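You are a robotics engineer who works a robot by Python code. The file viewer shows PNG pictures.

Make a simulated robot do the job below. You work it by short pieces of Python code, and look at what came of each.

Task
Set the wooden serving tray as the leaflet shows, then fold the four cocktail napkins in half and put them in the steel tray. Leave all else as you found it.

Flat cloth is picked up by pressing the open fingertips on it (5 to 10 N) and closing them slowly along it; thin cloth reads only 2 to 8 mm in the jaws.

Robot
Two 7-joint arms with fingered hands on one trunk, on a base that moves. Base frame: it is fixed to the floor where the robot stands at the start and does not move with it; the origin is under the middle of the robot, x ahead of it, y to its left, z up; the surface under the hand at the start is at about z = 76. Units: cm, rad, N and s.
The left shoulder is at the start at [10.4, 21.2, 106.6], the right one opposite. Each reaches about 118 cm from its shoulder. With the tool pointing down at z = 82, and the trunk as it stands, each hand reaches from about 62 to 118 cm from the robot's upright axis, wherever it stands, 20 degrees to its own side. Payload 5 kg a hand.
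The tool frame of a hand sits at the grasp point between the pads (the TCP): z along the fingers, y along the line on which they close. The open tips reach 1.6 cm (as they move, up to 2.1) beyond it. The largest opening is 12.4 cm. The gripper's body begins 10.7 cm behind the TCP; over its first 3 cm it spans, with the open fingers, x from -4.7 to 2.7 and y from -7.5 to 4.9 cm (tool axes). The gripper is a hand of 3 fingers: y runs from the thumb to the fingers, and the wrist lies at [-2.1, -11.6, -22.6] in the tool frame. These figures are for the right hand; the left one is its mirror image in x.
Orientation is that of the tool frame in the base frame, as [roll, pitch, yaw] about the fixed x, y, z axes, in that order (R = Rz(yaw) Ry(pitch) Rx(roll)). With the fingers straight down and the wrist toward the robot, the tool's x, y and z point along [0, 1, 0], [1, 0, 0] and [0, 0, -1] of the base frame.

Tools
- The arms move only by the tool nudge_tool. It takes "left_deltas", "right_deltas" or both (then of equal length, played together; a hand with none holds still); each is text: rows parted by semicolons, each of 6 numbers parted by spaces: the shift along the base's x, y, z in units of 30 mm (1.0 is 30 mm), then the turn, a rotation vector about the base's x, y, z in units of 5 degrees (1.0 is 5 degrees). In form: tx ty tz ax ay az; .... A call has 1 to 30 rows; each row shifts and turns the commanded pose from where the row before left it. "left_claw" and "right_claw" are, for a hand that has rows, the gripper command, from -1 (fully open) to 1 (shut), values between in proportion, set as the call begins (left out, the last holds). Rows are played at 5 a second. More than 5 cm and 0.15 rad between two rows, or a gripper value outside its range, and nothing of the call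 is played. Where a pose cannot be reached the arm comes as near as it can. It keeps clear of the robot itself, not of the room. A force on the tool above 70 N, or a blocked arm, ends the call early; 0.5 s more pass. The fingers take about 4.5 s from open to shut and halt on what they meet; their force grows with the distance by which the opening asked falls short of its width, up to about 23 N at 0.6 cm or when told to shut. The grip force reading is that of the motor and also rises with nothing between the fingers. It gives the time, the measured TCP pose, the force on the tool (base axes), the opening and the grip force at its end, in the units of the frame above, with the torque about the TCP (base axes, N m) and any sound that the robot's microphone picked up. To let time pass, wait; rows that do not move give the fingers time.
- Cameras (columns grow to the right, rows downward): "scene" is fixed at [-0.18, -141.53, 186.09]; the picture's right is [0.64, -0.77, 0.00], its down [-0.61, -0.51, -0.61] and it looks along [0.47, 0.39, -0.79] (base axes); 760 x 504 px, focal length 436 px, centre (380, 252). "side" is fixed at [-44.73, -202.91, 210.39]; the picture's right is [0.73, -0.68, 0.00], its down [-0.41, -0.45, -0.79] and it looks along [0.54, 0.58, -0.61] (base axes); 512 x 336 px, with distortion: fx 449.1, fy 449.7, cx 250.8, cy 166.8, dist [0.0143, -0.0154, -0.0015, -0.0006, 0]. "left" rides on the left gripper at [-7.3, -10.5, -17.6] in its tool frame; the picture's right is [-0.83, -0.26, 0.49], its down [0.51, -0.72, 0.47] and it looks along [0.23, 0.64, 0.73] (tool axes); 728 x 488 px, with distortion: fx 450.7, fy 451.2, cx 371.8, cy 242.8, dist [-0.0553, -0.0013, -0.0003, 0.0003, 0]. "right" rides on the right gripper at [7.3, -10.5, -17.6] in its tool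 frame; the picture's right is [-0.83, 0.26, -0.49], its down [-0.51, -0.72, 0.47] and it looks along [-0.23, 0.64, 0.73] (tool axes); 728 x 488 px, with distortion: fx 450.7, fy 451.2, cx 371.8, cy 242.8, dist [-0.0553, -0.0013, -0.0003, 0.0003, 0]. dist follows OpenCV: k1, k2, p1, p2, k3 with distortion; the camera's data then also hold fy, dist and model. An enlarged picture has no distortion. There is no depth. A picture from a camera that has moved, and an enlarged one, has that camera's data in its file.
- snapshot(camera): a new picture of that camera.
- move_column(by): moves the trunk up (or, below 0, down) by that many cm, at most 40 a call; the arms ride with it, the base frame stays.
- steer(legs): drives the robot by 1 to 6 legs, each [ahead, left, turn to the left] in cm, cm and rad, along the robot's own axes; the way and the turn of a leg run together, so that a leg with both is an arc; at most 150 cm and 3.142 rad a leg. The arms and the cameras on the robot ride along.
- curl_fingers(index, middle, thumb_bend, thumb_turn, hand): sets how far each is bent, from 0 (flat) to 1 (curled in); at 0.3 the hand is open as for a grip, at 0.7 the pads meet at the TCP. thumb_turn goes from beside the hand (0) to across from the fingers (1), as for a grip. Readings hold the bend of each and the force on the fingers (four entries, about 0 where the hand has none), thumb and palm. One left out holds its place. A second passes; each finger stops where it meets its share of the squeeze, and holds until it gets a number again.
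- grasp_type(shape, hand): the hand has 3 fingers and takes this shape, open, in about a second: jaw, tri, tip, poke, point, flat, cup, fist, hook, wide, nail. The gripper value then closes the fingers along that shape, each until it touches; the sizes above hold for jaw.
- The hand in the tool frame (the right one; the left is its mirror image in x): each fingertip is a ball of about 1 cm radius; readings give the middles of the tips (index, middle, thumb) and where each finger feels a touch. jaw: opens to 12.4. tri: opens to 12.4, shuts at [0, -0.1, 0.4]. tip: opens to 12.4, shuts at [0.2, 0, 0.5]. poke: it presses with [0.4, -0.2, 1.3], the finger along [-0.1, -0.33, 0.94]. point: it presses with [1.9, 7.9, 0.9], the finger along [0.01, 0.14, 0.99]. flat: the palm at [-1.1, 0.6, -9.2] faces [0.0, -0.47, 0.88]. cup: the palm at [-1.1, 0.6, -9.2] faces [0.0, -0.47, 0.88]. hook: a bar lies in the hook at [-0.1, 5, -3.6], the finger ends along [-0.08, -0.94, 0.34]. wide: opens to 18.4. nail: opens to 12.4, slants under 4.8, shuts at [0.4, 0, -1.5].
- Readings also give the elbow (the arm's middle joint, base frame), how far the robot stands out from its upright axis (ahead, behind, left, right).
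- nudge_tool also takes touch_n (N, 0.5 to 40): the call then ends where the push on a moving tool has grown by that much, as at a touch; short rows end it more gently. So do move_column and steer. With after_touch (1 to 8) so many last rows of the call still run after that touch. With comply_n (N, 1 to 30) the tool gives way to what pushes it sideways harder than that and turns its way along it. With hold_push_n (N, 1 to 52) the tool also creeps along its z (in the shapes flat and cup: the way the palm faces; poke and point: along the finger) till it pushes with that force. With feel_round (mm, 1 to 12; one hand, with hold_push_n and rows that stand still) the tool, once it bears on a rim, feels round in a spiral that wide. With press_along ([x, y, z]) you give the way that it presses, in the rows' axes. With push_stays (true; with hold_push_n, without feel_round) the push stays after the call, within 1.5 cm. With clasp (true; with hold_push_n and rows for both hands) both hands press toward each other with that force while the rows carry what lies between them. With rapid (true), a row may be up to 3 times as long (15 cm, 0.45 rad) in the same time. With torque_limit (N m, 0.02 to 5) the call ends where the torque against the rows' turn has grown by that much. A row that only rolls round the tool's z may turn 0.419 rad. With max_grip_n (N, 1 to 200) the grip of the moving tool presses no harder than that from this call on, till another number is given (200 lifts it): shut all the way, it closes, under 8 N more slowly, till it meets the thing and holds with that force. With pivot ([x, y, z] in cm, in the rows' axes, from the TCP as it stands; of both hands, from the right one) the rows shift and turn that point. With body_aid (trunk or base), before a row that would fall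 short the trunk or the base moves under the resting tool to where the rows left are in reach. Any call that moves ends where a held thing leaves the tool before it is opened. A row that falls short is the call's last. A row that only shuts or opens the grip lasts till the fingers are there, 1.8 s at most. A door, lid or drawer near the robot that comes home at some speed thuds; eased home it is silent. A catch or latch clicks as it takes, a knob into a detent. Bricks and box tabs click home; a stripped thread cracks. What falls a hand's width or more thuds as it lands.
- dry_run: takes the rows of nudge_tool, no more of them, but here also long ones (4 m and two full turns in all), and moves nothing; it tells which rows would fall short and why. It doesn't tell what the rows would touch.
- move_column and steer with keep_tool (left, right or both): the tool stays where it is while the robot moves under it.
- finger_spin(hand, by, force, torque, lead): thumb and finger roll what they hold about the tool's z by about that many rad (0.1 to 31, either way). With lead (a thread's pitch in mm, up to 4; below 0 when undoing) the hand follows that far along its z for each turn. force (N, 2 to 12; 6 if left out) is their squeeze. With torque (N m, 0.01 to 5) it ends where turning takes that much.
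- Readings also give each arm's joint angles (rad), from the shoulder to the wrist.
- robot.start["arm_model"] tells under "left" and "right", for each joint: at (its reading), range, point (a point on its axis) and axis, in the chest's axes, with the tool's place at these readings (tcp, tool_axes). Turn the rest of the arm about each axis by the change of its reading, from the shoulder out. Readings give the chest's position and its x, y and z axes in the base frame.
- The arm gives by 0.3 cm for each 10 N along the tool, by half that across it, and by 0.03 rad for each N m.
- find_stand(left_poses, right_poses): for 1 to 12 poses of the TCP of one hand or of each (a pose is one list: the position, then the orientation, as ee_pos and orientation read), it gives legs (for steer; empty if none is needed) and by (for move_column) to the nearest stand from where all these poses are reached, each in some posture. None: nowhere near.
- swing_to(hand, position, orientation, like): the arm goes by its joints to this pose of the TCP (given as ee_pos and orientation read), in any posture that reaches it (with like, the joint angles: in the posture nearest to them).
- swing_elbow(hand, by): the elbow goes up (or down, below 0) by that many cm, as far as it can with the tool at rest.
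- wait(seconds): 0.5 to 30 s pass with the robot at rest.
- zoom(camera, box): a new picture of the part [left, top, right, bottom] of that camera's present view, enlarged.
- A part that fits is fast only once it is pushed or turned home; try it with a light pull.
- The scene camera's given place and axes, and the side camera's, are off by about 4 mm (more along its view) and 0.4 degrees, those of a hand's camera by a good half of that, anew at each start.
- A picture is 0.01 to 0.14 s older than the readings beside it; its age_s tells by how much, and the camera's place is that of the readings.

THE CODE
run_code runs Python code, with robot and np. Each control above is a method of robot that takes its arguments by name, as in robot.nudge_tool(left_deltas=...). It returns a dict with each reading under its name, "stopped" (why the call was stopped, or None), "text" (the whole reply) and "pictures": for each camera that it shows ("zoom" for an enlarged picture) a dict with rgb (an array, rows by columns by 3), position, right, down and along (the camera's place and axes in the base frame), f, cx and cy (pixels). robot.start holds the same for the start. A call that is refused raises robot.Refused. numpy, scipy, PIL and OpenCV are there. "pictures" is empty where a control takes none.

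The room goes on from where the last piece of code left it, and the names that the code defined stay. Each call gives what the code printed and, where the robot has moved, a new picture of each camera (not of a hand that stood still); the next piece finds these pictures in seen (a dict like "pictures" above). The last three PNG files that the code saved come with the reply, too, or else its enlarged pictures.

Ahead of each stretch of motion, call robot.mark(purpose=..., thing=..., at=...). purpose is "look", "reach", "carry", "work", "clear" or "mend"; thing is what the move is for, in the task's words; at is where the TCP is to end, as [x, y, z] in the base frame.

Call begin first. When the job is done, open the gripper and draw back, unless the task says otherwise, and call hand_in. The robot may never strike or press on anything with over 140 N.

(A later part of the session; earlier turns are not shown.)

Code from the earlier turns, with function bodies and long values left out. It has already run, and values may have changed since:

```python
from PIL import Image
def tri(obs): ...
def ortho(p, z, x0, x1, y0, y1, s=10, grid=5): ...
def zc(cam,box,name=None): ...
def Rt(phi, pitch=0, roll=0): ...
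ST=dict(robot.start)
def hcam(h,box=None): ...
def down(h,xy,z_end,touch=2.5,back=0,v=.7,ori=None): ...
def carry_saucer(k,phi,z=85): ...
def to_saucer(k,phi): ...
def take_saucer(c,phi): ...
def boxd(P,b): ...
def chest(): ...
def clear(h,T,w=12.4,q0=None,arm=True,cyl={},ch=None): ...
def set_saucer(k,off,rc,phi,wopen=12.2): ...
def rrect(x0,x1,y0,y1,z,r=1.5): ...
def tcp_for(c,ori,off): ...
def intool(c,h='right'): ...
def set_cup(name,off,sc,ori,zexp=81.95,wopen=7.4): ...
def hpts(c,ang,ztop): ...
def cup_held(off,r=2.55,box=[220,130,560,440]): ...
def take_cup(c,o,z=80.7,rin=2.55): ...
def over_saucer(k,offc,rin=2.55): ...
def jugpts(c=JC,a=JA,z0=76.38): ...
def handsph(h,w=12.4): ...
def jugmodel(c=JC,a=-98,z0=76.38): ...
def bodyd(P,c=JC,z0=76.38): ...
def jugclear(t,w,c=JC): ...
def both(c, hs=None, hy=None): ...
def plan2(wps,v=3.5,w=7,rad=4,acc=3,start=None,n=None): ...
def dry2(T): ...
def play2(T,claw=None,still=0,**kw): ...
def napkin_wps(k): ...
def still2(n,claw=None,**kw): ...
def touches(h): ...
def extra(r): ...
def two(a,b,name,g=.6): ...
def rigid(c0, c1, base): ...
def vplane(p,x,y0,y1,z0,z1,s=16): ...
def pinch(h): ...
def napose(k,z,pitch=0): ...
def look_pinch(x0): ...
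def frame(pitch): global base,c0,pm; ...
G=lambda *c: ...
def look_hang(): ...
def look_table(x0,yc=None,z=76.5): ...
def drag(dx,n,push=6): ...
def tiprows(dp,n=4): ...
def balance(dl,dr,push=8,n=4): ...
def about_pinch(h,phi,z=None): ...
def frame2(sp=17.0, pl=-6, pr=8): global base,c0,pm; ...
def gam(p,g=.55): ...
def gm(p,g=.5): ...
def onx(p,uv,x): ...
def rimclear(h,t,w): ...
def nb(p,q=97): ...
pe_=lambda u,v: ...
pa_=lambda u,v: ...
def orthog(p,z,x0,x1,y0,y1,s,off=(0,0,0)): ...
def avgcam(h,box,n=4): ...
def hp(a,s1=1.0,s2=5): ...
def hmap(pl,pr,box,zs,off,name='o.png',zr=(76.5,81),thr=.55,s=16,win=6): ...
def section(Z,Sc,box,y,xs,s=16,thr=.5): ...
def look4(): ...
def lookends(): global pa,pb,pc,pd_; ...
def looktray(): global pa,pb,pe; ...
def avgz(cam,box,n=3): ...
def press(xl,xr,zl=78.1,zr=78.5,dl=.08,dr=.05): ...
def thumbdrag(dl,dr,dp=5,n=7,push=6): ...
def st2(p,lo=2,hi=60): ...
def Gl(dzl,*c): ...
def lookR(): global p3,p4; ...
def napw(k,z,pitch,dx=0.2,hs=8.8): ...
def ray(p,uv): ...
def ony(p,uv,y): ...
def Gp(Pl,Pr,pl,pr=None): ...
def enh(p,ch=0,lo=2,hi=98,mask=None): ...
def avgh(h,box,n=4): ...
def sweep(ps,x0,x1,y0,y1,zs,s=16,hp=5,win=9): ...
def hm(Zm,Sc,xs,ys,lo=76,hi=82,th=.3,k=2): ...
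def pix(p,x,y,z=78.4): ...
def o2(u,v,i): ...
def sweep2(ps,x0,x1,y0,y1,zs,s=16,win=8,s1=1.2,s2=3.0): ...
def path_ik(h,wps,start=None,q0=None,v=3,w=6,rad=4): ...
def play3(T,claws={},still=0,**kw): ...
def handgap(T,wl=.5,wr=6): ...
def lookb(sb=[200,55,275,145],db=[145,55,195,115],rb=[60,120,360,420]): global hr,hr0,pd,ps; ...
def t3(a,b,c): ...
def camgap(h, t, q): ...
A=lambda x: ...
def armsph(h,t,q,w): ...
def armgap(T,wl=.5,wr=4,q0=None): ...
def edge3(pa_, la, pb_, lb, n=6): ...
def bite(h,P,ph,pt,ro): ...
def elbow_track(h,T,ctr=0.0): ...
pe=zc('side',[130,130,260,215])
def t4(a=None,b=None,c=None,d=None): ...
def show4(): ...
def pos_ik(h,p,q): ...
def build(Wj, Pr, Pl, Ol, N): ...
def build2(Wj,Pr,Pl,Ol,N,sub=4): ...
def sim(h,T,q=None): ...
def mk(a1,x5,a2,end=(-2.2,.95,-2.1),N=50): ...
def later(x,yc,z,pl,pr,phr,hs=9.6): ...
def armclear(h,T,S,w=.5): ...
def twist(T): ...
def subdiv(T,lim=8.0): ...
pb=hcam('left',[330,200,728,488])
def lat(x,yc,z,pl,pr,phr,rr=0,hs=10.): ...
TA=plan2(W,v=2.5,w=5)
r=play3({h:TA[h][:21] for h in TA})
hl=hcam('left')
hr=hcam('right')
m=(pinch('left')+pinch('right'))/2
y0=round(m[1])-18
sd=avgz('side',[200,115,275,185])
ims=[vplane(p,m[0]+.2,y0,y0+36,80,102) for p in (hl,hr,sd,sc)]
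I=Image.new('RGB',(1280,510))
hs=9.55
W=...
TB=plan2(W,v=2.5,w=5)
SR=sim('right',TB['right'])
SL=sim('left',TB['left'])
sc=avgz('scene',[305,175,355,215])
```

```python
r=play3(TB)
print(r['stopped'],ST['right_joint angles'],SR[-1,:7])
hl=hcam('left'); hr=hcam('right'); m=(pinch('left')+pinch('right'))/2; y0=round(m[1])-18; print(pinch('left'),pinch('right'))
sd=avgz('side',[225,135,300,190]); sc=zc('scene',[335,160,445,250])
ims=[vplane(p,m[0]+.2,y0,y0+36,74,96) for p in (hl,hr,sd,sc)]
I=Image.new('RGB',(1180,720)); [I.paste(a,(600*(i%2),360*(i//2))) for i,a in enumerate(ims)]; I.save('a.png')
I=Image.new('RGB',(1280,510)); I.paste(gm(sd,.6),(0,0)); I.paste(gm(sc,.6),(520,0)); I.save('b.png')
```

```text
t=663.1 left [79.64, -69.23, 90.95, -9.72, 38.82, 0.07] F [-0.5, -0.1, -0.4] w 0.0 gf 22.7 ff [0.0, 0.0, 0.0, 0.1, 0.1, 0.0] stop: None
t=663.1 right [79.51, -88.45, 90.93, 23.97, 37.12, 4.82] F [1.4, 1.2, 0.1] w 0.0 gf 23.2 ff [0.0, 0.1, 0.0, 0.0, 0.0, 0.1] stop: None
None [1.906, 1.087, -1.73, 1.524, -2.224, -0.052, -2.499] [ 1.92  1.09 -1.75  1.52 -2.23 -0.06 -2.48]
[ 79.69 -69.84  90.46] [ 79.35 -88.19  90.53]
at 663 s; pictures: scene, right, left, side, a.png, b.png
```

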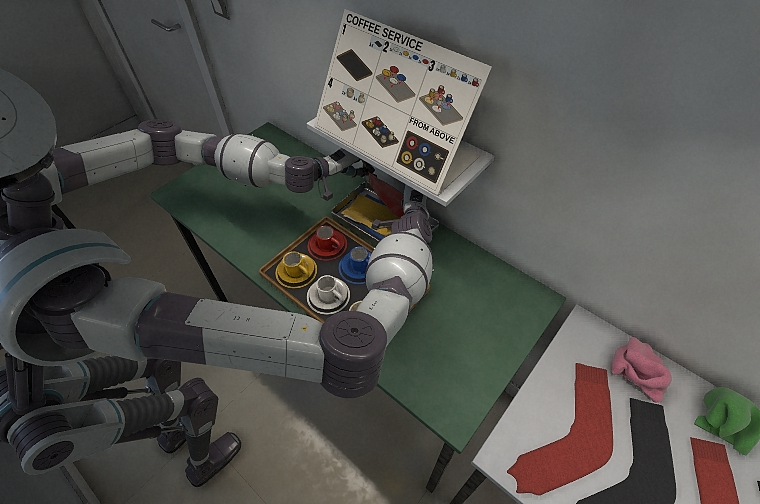

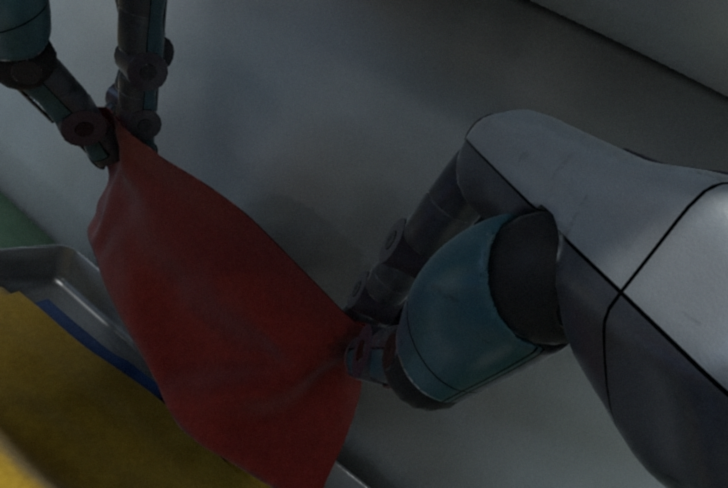

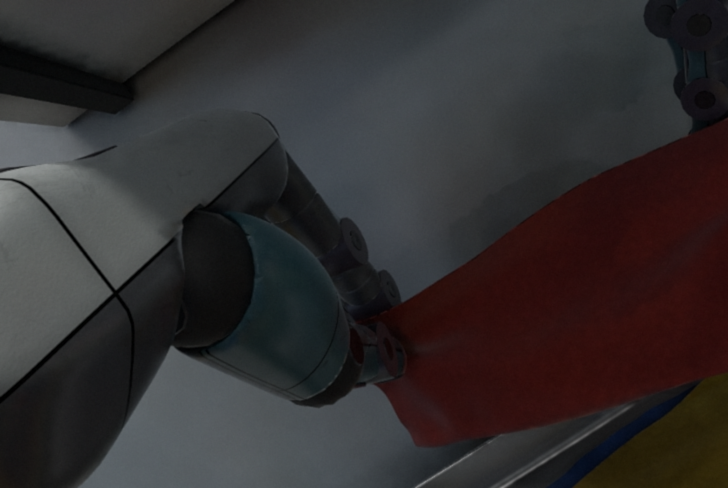

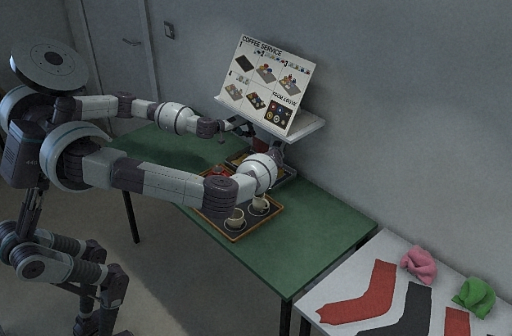

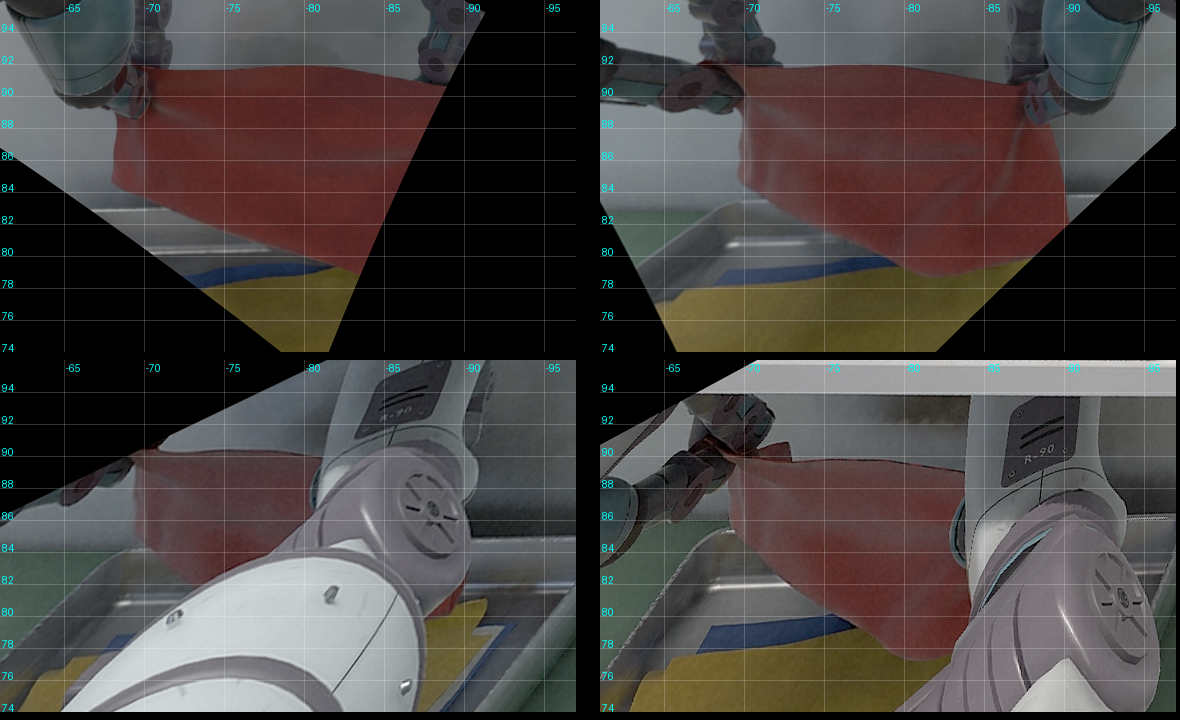

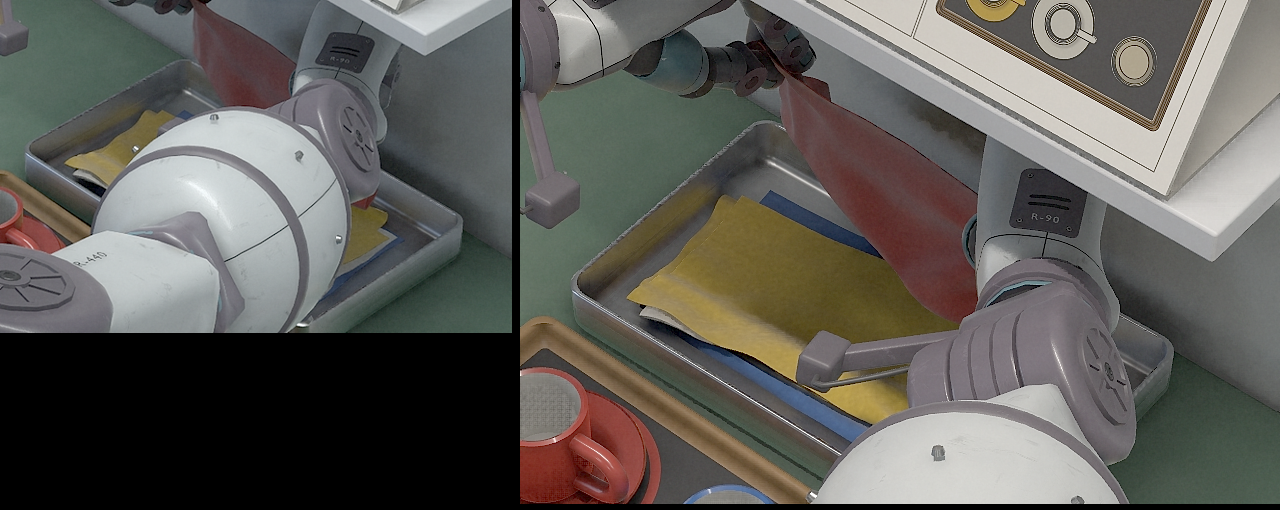

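```python
p1=avgh('left',[350,360,540,488],6); p2=avgh('right',[20,130,240,280],6); p3=avgz('scene',[358,165,398,192],4); p4=avgz('side',[243,132,273,152],5)
I=Image.new('RGB',(1500,1000)); I.paste(nb(p1),(0,0)); I.paste(nb(p2),(740,0)); I.paste(nb(p3),(0,495)); I.paste(nb(p4).resize((740,490),Image.BICUBIC),(760,495)); I.save('a.png')
X,e=tri([(hl,(415,445)),(hr,(88,232))]); print(X,e)
```

```text
[ 82.27 -67.38  83.27] [array([0.3, 0.4]), array([ 0.3, -0.3])]
at 664 s; pictures: a.png
```

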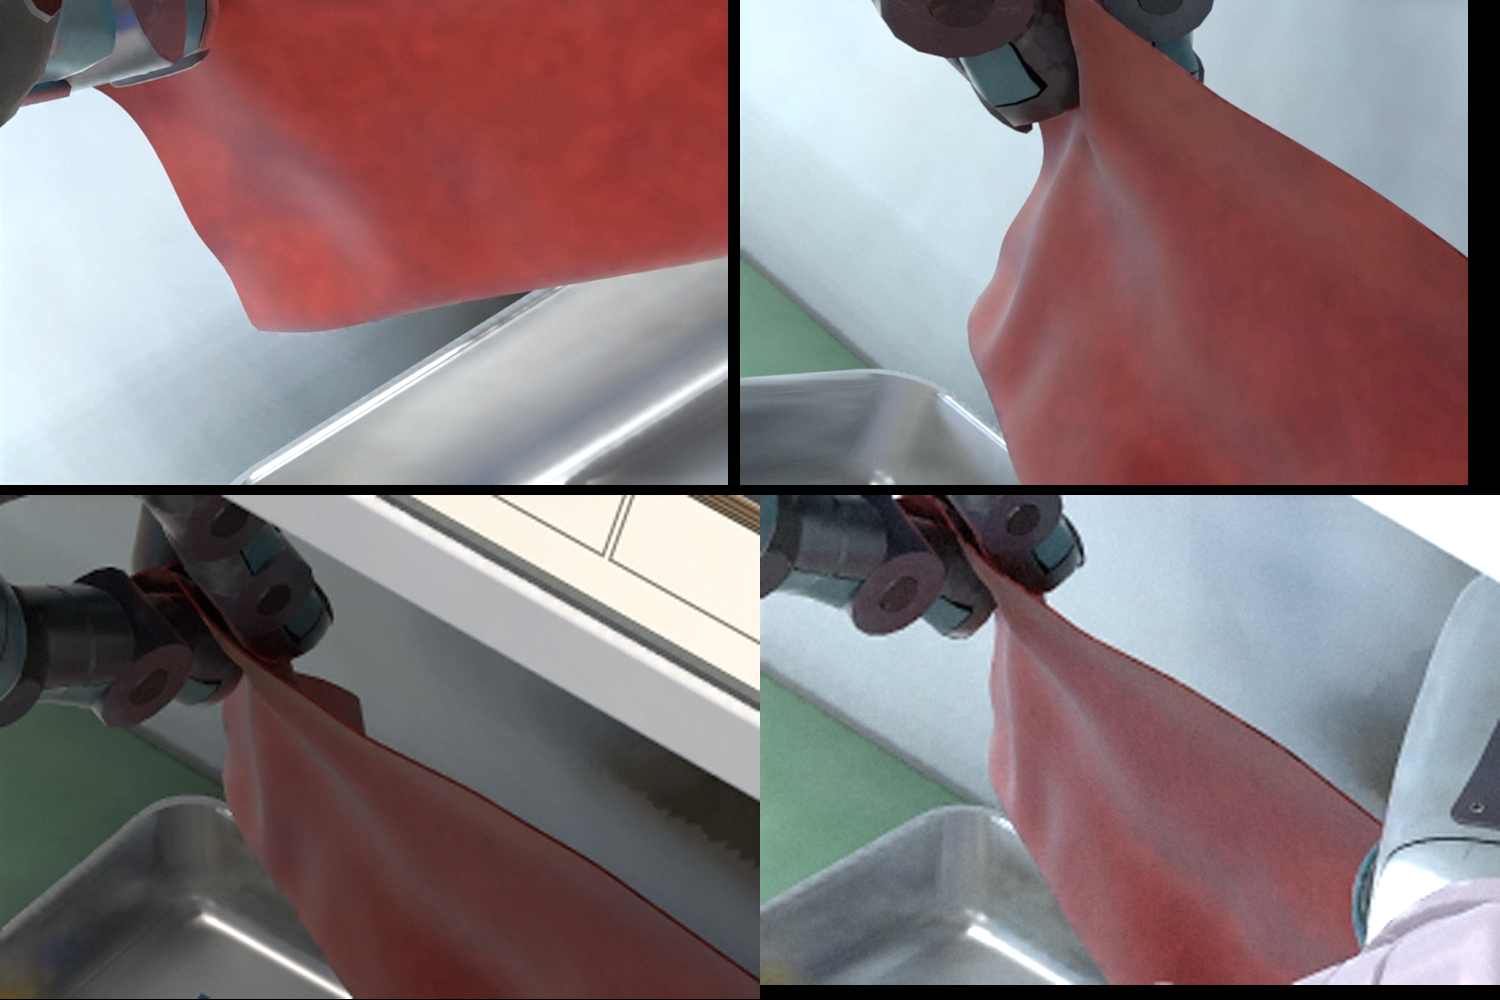

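```python
def lr(xl,zl,pl,xr,zr,pr,ph,rr,hs=9.55,yc=-78.9): return {'left':A([xl,yc+hs,zl,-10,pl,0]),'right':A([xr,yc-hs,zr,ph,pr,rr])}
W=[lr(79.3,89.3,37,82,89.8,40,23,5,9.45),lr(78,85.6,30,79.8,86.4,32,22,4,9.5),lr(74.3,83.2,22,75,83.4,22,20,2),lr(71,81.5,15,71,81.5,15,17,0)]
TC=plan2(W,v=1.3,w=4,rad=1.5); SR=sim('right',TC['right']); SL=sim('left',TC['left'])
print(armclear('right',TC['right'],SR),armclear('left',TC['left'],SL),handgap(TC,.5,.5))
for i in range(len(SR)): print(i,TC['right'][i].round(1),TC['left'][i].round(1),SR[i,:7],[float(rimclear(h,TC[h][i],.5)[0]) for h in TC],[float(rimclear(h,TC[h][i],.5)[2]) for h in TC],np.linalg.norm(TC['right'][i][:3]-TC['left'][i][:3]).round(1))
print(dry2(TC))
```

```text
{'shelf': (2.9, 0, 16), 'leaflet': (5.2, 0, 16), 'wall': (1.1, 4, 9), 'br2': (3.6, 1, 16)} {'shelf': (5.4, 0, 16), 'wall': (3.2, 0, 9), 'br1': (4.4, 0, 12), 'rcup': (5.6, 15, 4)} 7.7
0 [ 79.5 -88.4  90.9  24.   37.1   4.8] [ 79.6 -69.2  91.   -9.7  38.8   0.1] [ 1.9   1.09 -1.72  1.52 -2.22 -0.05 -2.5 ] [12.4, 12.6] [10.2, 10.4] 19.2
1 [ 79.9 -88.4  90.8  23.8  37.6   4.8] [ 79.6 -69.2  90.8  -9.7  38.7   0.1] [ 1.88  1.08 -1.7   1.51 -2.22 -0.06 -2.51] [12.3, 12.6] [10.1, 10.1] 19.2
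2 [ 80.7 -88.4  90.4  23.5  38.5   4.9] [ 79.6 -69.3  90.6  -9.8  38.4   0.1] [ 1.84  1.07 -1.66  1.49 -2.22 -0.06 -2.53] [12.1, 12.7] [9.9, 9.4] 19.2
3 [ 81.4 -88.4  89.7  23.1  38.9   4.9] [ 79.3 -69.4  89.3  -9.9  36.8   0. ] [ 1.8   1.05 -1.62  1.46 -2.22 -0.07 -2.54] [11.1, 12.5] [9.0, 8.4] 19.1
4 [ 81.3 -88.4  88.7  22.7  37.5   4.7] [ 78.9 -69.4  88.1 -10.   34.8   0. ] [ 1.8   1.05 -1.61  1.46 -2.22 -0.04 -2.55] [10.1, 11.8] [8.3, 7.6] 19.1
5 [ 80.6 -88.4  87.7  22.4  35.    4.4] [ 78.5 -69.4  87.  -10.   32.7   0. ] [ 1.8   1.05 -1.63  1.48 -2.22  0.   -2.54] [9.2, 10.8] [7.4, 7.1] 19.1
6 [ 79.8 -88.4  86.7  22.   32.5   4. ] [ 77.9 -69.4  85.9 -10.   30.4   0. ] [ 1.81  1.05 -1.64  1.5  -2.22  0.05 -2.54] [8.2, 9.8] [6.7, 6.5] 19.1
7 [ 78.9 -88.4  85.8  21.6  30.1   3.6] [ 77.1 -69.4  85.  -10.   28.    0. ] [ 1.8   1.06 -1.63  1.52 -2.22  0.1  -2.54] [7.3, 8.8] [6.5, 6.1] 19.1
8 [ 77.8 -88.4  85.1  21.2  27.8   3.2] [ 76.3 -69.4  84.5 -10.   26.4   0. ] [ 1.79  1.07 -1.61  1.55 -2.24  0.16 -2.53] [6.7, 7.8] [6.7, 6.2] 19.1
9 [ 76.7 -88.4  84.5  20.7  25.5   2.7] [ 75.8 -69.4  84.2 -10.   25.2   0. ] [ 1.78  1.08 -1.6   1.58 -2.25  0.22 -2.52] [6.2, 6.9] [7.0, 6.5] 19.1
10 [ 75.6 -88.4  83.8  20.2  23.3   2.2] [ 74.9 -69.4  83.6 -10.   23.3   0. ] [ 1.77  1.09 -1.59  1.61 -2.26  0.27 -2.51] [5.5, 6.0] [7.2, 6.9] 19.1
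11 [ 74.5 -88.4  83.2  19.6  21.1   1.7] [ 73.8 -69.4  82.9 -10.   20.9   0. ] [ 1.77  1.1  -1.58  1.64 -2.28  0.32 -2.48] [4.3, 4.8] [7.5, 7.3] 19.1
12 [ 73.3 -88.4  82.6  18.7  19.1   1.2] [ 72.7 -69.4  82.4 -10.   18.7   0. ] [ 1.76  1.11 -1.57  1.67 -2.31  0.38 -2.45] [3.3, 3.6] [8.0, 7.9] 19.1
13 [ 72.2 -88.4  82.1  17.9  17.    0.6] [ 71.9 -69.4  81.9 -10.   16.8   0. ] [ 1.75  1.12 -1.57  1.69 -2.33  0.43 -2.43] [2.4, 2.5] [8.4, 8.5] 19.1
14 [ 71.4 -88.4  81.7  17.3  15.7   0.2] [ 71.3 -69.4  81.6 -10.   15.6   0. ] [ 1.75  1.12 -1.57  1.71 -2.34  0.47 -2.41] [1.9, 1.8] [8.5, 8.7] 19.1
15 [ 71.  -88.4  81.5  17.   15.    0. ] [ 71.  -69.4  81.5 -10.   15.    0. ] [ 1.75  1.12 -1.57  1.72 -2.35  0.49 -2.4 ] [1.6, 1.4] [8.6, 8.8] 19.1
every row is in reach
left fingertips at the last pose, as now bent (base frame): [[71.5, -70.6, 81.1], [71.4, -67.8, 81.1], [70.1, -69.2, 80.9]]
right fingertips at the last pose, as now bent (base frame): [[71.3, -87.6, 81.1], [71.9, -89.9, 81.2], [70.2, -89.0, 81.0]]
at 664 s; pictures: scene, side
```

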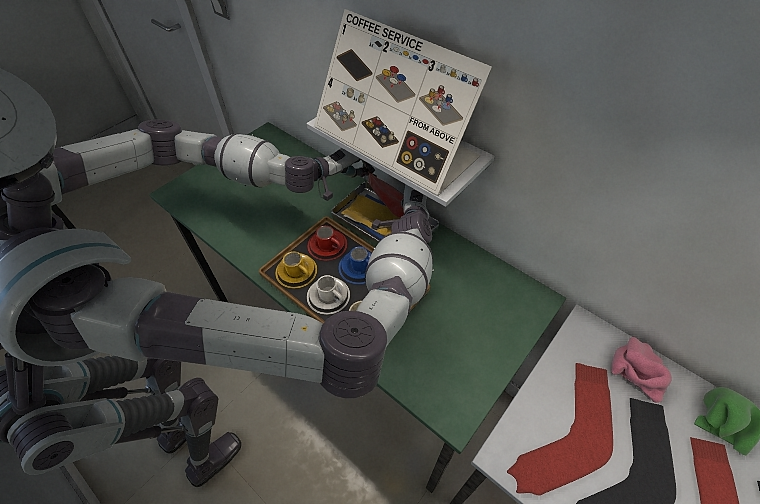

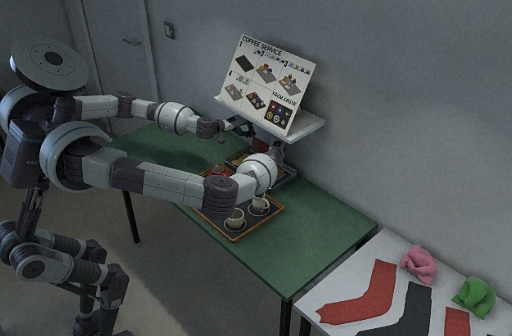

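```python
W=[lr(79.3,89.3,37,81.7,89.8,43,23,5,9.45),lr(78,85.6,30,79.6,86.4,34,22,4,9.5),lr(74.3,83.2,22,75,83.4,23,20,2),lr(71,81.5,15,71,81.5,15,17,0)]
TC=plan2(W,v=1.3,w=4,rad=1.5); SR=sim('right',TC['right']); SL=sim('left',TC['left'])
c=armclear('right',TC['right'],SR); print(c,SR[:,8].min(),np.abs(np.diff(SR[:,:7],axis=0)).max())
if c['wall'][0]>=1.5:
    r=play3(TC,still=2)
    print(r['stopped'],ST['right_joint angles'],ST['left_mean force'],ST['right_mean force'])
    looktray()
    sc=avgz('scene',[320,170,440,260],2); sd=avgz('side',[215,135,305,195],2)
    I=Image.new('RGB',(1280,510)); I.paste(gm(sd,.6),(0,0)); I.paste(gm(sc,.6),(520,0)); I.save('b.png')
```

```text
{'shelf': (2.9, 0, 16), 'leaflet': (5.2, 0, 16), 'wall': (1.5, 3, 9), 'br2': (3.6, 0, 16)} 0.39220961075628535 0.0973219722984795
t=667.0 left [70.97, -69.33, 81.52, -10.33, 14.99, 0.12] F [-0.4, 0.1, 0.2] w 0.0 gf 23.1 ff [0.0, 0.0, 0.0, 0.0, 0.0, 0.0] stop: None
t=667.0 right [70.99, -88.42, 81.55, 16.98, 14.59, 0.18] F [1.3, 0.5, -0.2] w 0.0 gf 23.0 ff [0.1, 0.1, 0.0, 0.1, 0.0, 0.0] stop: None
None [1.728, 1.122, -1.536, 1.717, -2.318, 0.501, -2.442] [-0.4, -0.01, 0.16] [0.96, 0.44, -0.32]
at 667 s; pictures: scene, right, left, side, c.png, a.png, b.png
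```

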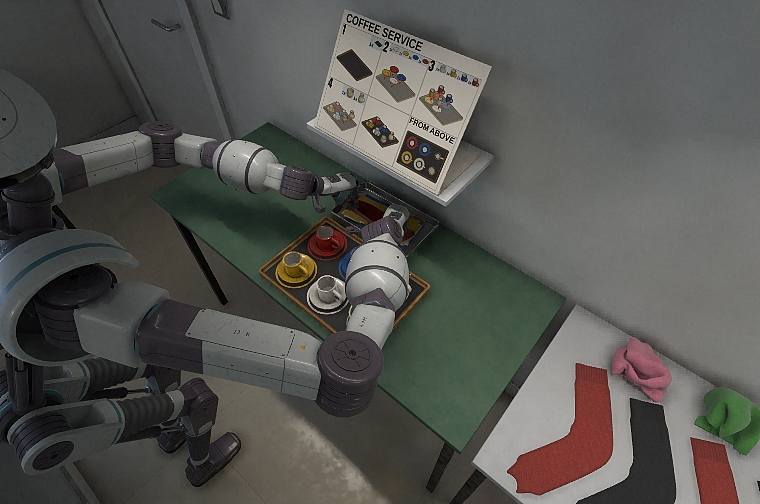

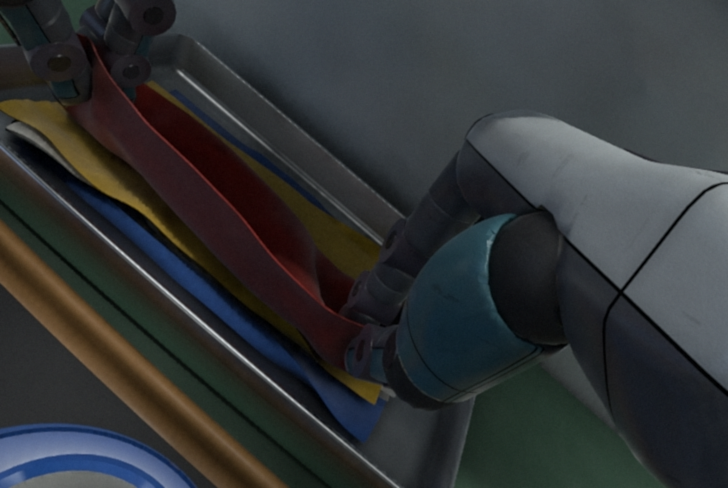

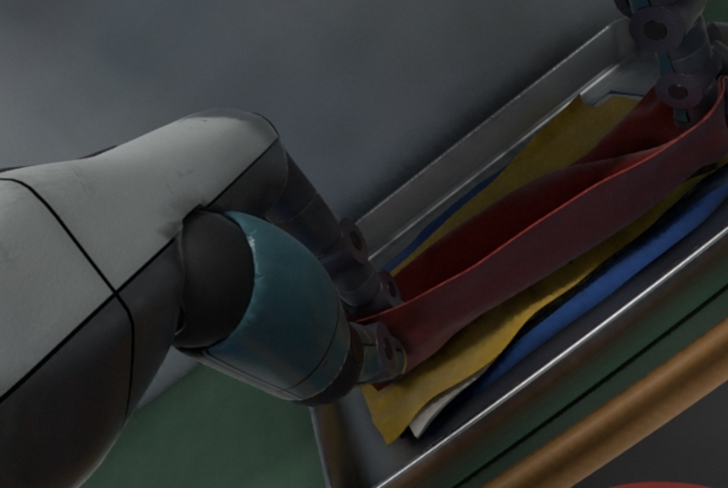

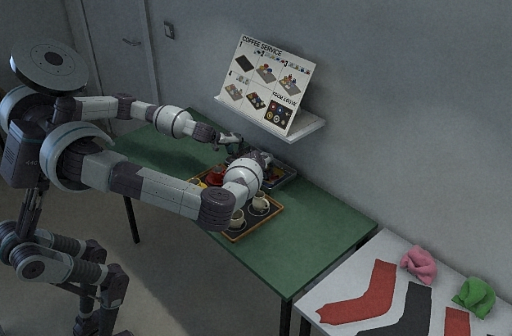

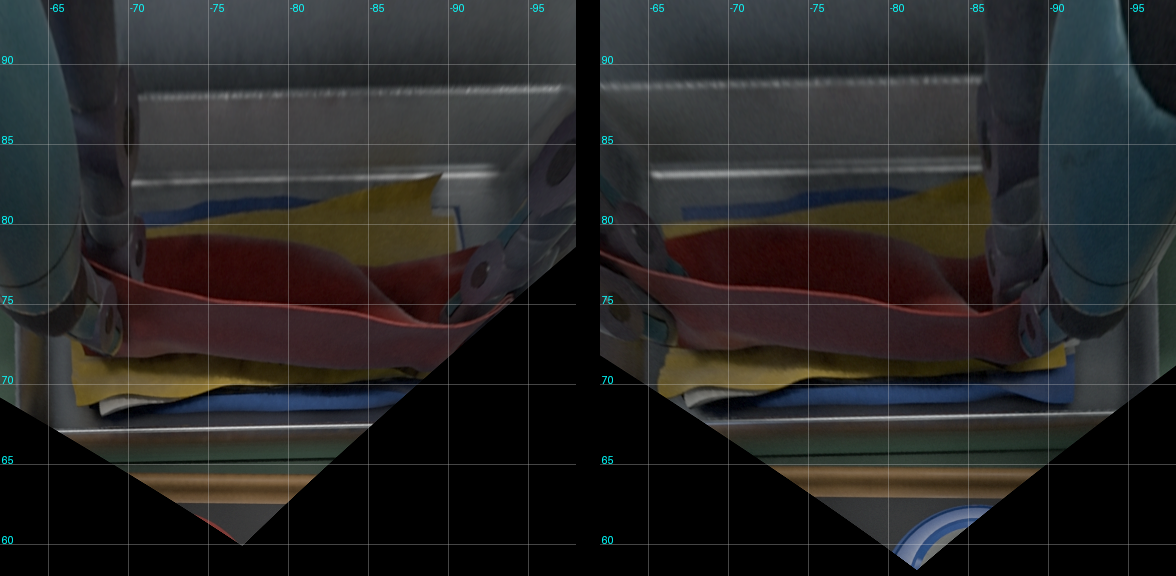

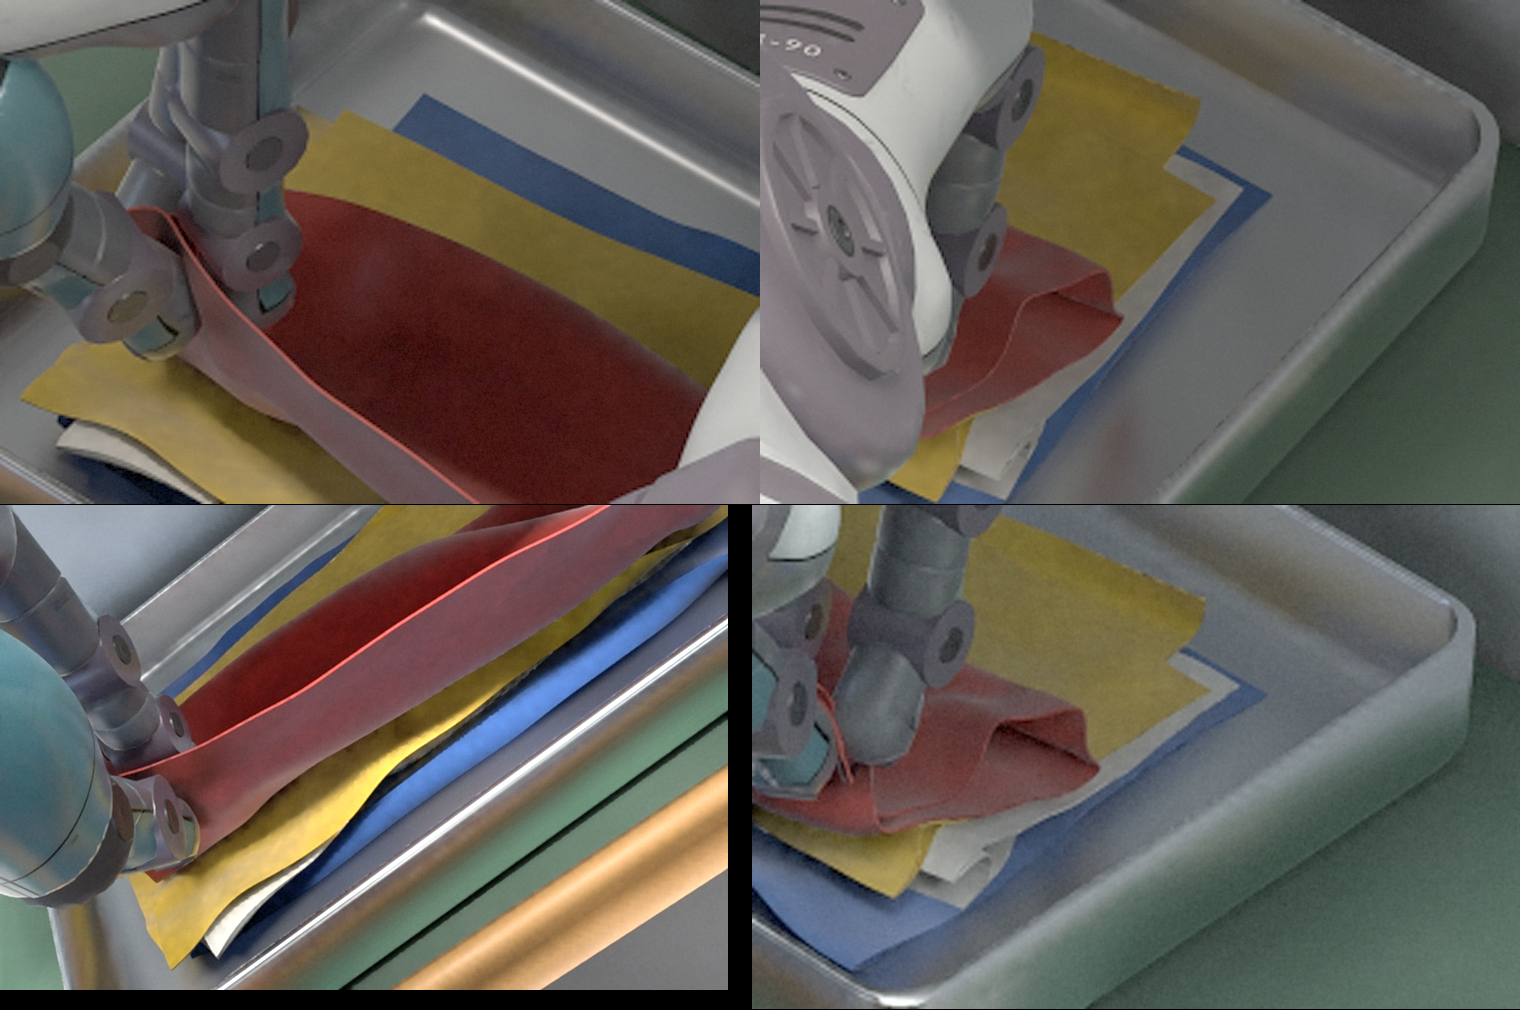

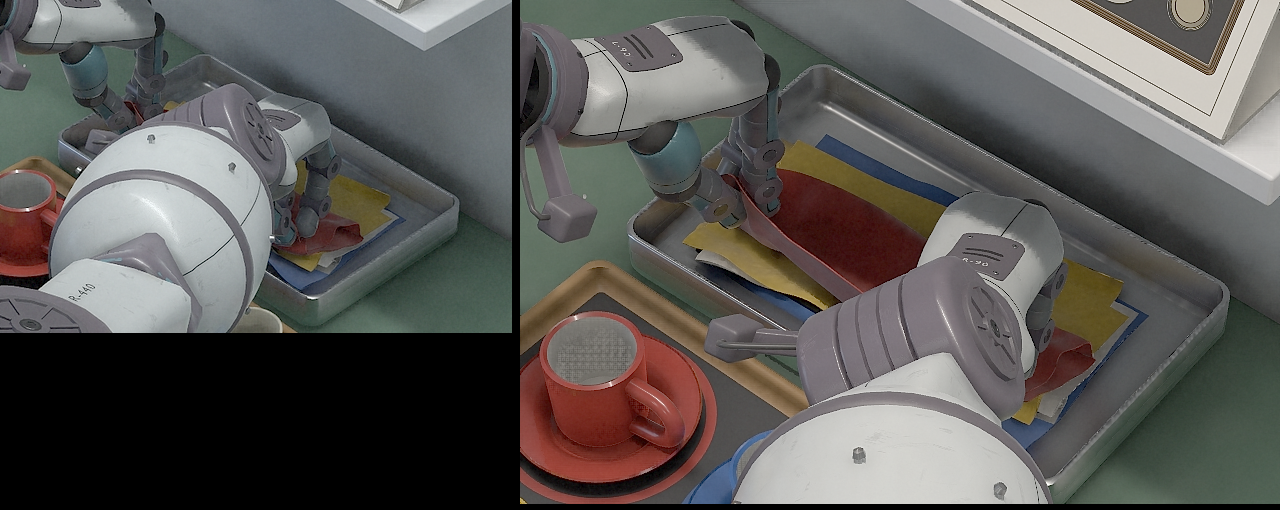

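```python
hl=avgh('left',None,3); hr=avgh('right',None,3)
print(hl['position'],hr['position'],pinch('left'),pinch('right'))
sc=avgz('scene',[335,185,435,255],3); sd=avgz('side',[230,148,300,194],4)
def br(I,k=2.0): return Image.fromarray(np.clip(255*(np.asarray(I)/255.*k)**.7,0,255).astype(np.uint8))
ims=[br(ortho(p,77.6,64,86,-97,-62,s=20,grid=2)) for p in (hl,hr,sc,sd)]
I=Image.new('RGB',(1410,890)); [I.paste(a,(705*(i%2),445*(i//2))) for i,a in enumerate(ims)]; I.save('a.png')
for nm,(u1,u2) in {'low corner':((1120-760,318),(1098-752,770-505)),'top far':((1105-760,272),(1083-752,712-505)),'top near':((1030-760,297),(997-752,724-505))}.items():
    X,e=tri([(pb,u1),(pe,(u2[0]*512/768,u2[1]*pe['rgb'].shape[0]/504))]); print(nm,X,e)
p1=avgh('left',[370,120,680,330],4); p2=avgh('right',[60,50,400,330],4)
I=Image.new('RGB',(1460,490)); I.paste(nb(p1),(0,0)); I.paste(nb(p2),(730,0)); I.save('b.png')
```

```text
[ 55.3  -74.    95.89] [ 54.78 -85.77  95.85] [ 70.87 -69.88  81.04] [ 70.78 -88.26  81.13]
low corner [ 77.13 -90.89  77.51] [array([ 0.8, -0.6]), array([-0.2, -0. ])]
top far [ 76.76 -90.69  79.18] [array([ 1.7, -1.2]), array([-0.8,  0.3])]
top near [ 74.83 -90.1   79.61] [array([-2.6,  1.2]), array([ 2., -1.])]
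at 667 s; pictures: a.png, b.png
```

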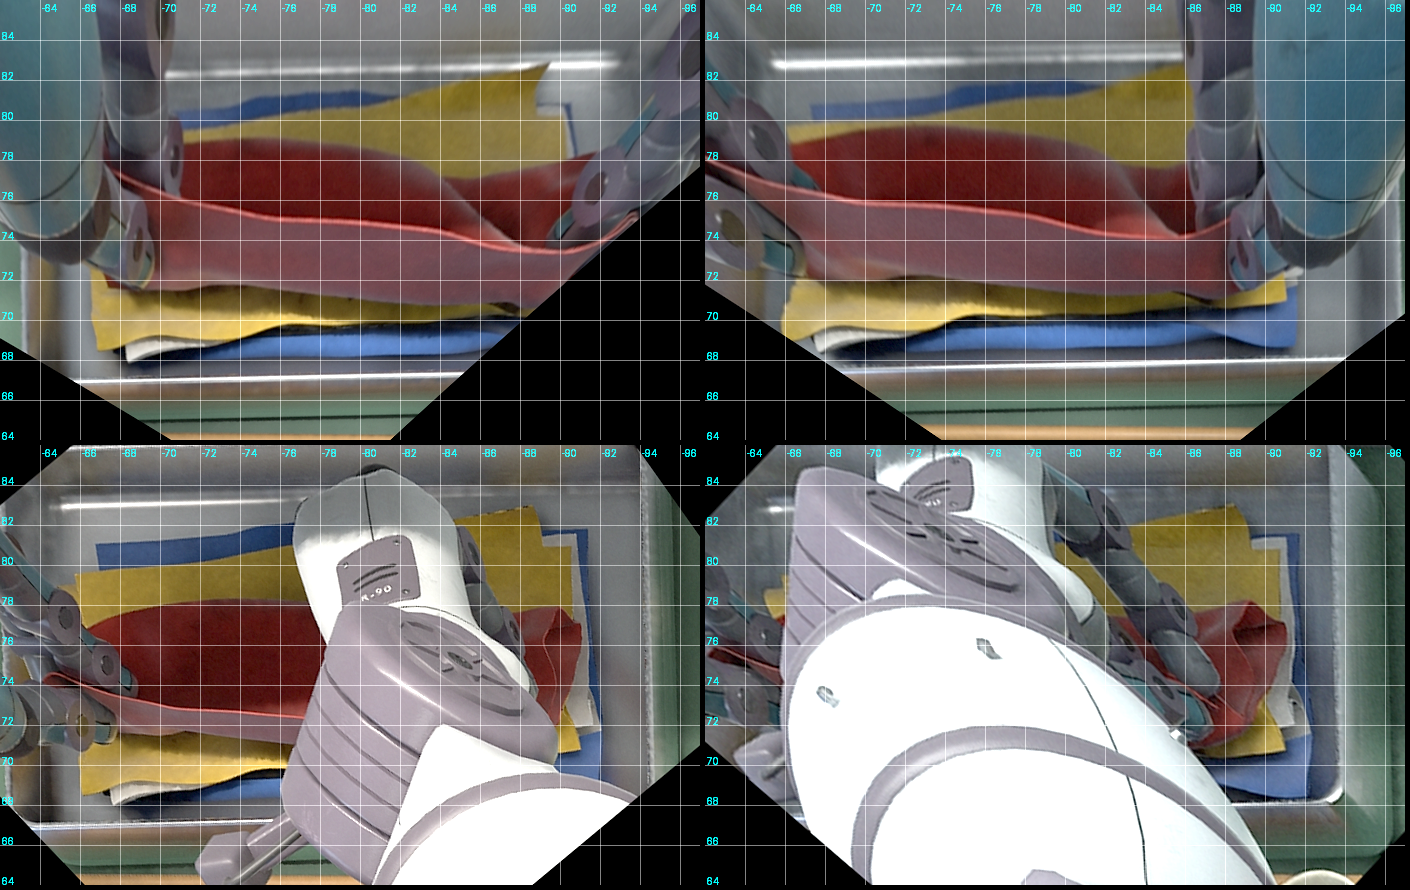

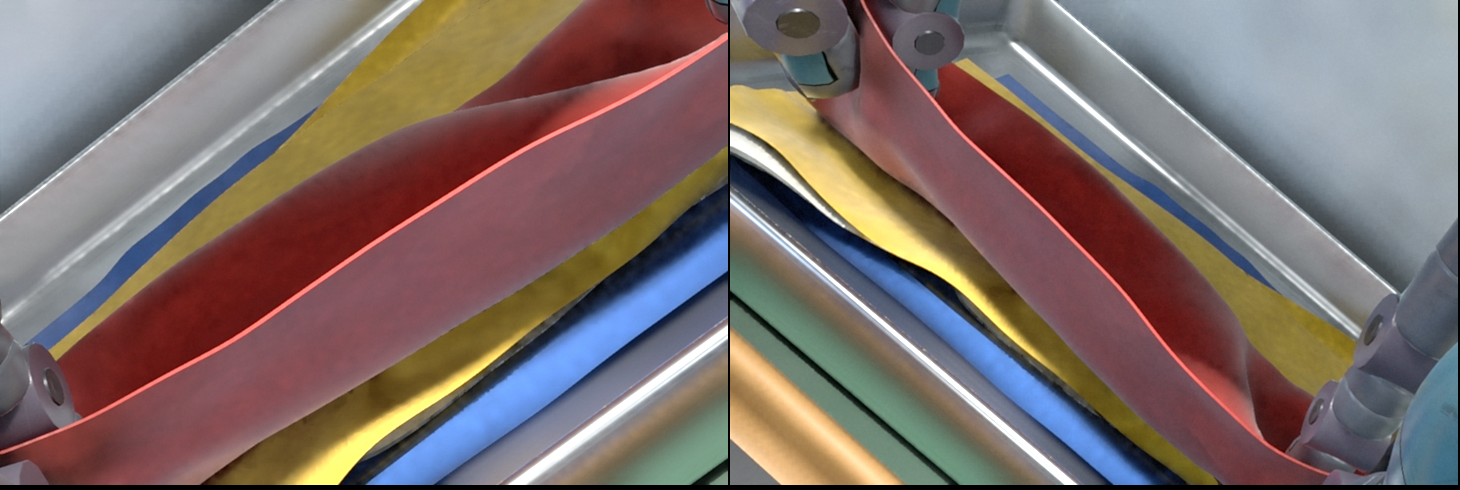

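```python
W=[lr(73,85.5,26,73,85.8,27,20,2.5),lr(77,89.3,36,78,90.2,39,23,5,9.5),lr(79.6,89.6,39,81.4,90.4,43,23,5,9.45)]
TD=plan2(W,v=1.8,w=5,rad=2); SR=sim('right',TD['right']); SL=sim('left',TD['left'])
print(len(SR),armclear('right',TD['right'],SR),armclear('left',TD['left'],SL),SR[:,8].min(),np.abs(np.diff(SR[:,:7],axis=0)).max())
W2=[lr(78.8,85.6,32,80,86.4,35,22,4,9.5),lr(76,82.8,26,76.5,83,27,20,2),lr(73.8,80.9,22,73.8,80.9,22,17,0)]
TE=plan2(W2,v=1.3,w=4,rad=1.5,start={h:TD[h][-1] for h in TD}); SR2=sim('right',TE['right'],SR[-1,:7]); SL2=sim('left',TE['left'],SL[-1,:7])
print(len(SR2),armclear('right',TE['right'],SR2),armclear('left',TE['left'],SL2),SR2[:,8].min(),np.abs(np.diff(SR2[:,:7],axis=0)).max())
print([[rimclear(h,TE[h][-1],w) for w in(.5,4)] for h in TE])
for w in (.5,3,4):
    Ps,rs=handsph('left',w); t=TE['left'][-1]; P=t[:3]+Ps@Rt(*t[3:6]).T; print(w,np.c_[P,rs][:7].round(1).tolist())
```

```text
12 {'shelf': (5.2, 9, 16), 'wall': (1.5, 11, 9), 'br2': (5.1, 11, 16)} {'rcup': (5.6, 0, 4), 'wall': (3.3, 11, 9), 'br1': (5.7, 9, 12)} 0.41112336756297685 0.08025220050797655
13 {'shelf': (5.4, 0, 16), 'wall': (1.5, 0, 9), 'br2': (5.1, 0, 16)} {'wall': (3.3, 2, 9), 'br1': (5.7, 0, 12)} 0.32003091762350033 0.0610889376513038
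[[(np.float64(2.8), 4, np.float64(6.6)), (np.float64(2.3), 3, np.float64(6.0))], [(np.float64(2.7), 4, np.float64(6.9)), (np.float64(2.1), 3, np.float64(6.3))]]
0.5 [[75.0, -70.4, 80.9, 1.0], [75.4, -68.0, 80.9, 1.0], [72.7, -69.2, 80.0, 1.0], [70.3, -68.7, 81.3, 1.5], [67.6, -68.3, 84.2, 1.9], [65.1, -67.8, 88.7, 2.4], [76.7, -70.7, 82.6, 1.2]]
3 [[76.1, -70.6, 81.3, 1.0], [76.5, -68.2, 81.4, 1.0], [71.5, -69.0, 79.5, 1.0], [69.6, -68.6, 81.2, 1.5], [67.2, -68.2, 84.4, 1.9], [65.1, -67.8, 88.7, 2.4], [77.1, -70.8, 83.1, 1.2]]
4 [[76.6, -70.7, 81.5, 1.0], [77.0, -68.3, 81.6, 1.0], [71.1, -68.9, 79.3, 1.0], [69.3, -68.6, 81.2, 1.5], [67.0, -68.2, 84.5, 1.9], [65.1, -67.8, 88.7, 2.4], [77.3, -70.8, 83.3, 1.2]]
at 667 s; pictures: none, as the robot has not moved
```

```python
robot.mark(purpose='mend',thing='red napkin',at=[73.8,-88.4,81.6])
r=play3(TD,still=2)
print(r['stopped'],ST['right_joint angles'],ST['left_mean force'],ST['right_mean force'])
hl=hcam('left'); hr=hcam('right'); m=(pinch('left')+pinch('right'))/2; y0=round(m[1])-18; print(pinch('left'),pinch('right'))
sd=avgz('side',[225,135,300,190]); sc=zc('scene',[335,160,445,250])
ims=[vplane(p,m[0]+.2,y0,y0+36,74,96) for p in (hl,hr,sd,sc)]
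I=Image.new('RGB',(1180,720)); [I.paste(a,(600*(i%2),360*(i//2))) for i,a in enumerate(ims)]; I.save('a.png')
I=Image.new('RGB',(1280,510)); I.paste(gm(sd,.6),(0,0)); I.paste(gm(sc,.6),(520,0)); I.save('b.png')
```

```text
t=670.1 left [79.57, -69.49, 89.6, -9.74, 38.88, -0.07] F [-0.1, 0.2, 0.0] w 0.0 gf 22.7 ff [0.0, 0.0, 0.0, 0.0, 0.0, 0.0] stop: None
t=670.1 right [81.41, -88.38, 90.32, 23.52, 43.32, 4.57] F [1.3, 0.5, -0.1] w 0.0 gf 22.8 ff [0.1, 0.0, 0.0, 0.0, 0.0, 0.1] stop: None
None [1.625, 1.052, -1.381, 1.468, -2.44, -0.084, -2.429] [-0.13, 0.14, 0.03] [1.84, 0.56, -0.06]
[ 79.61 -70.11  89.08] [ 81.32 -88.12  89.88]
at 671 s; pictures: scene, right, left, side, a.png, b.png
```

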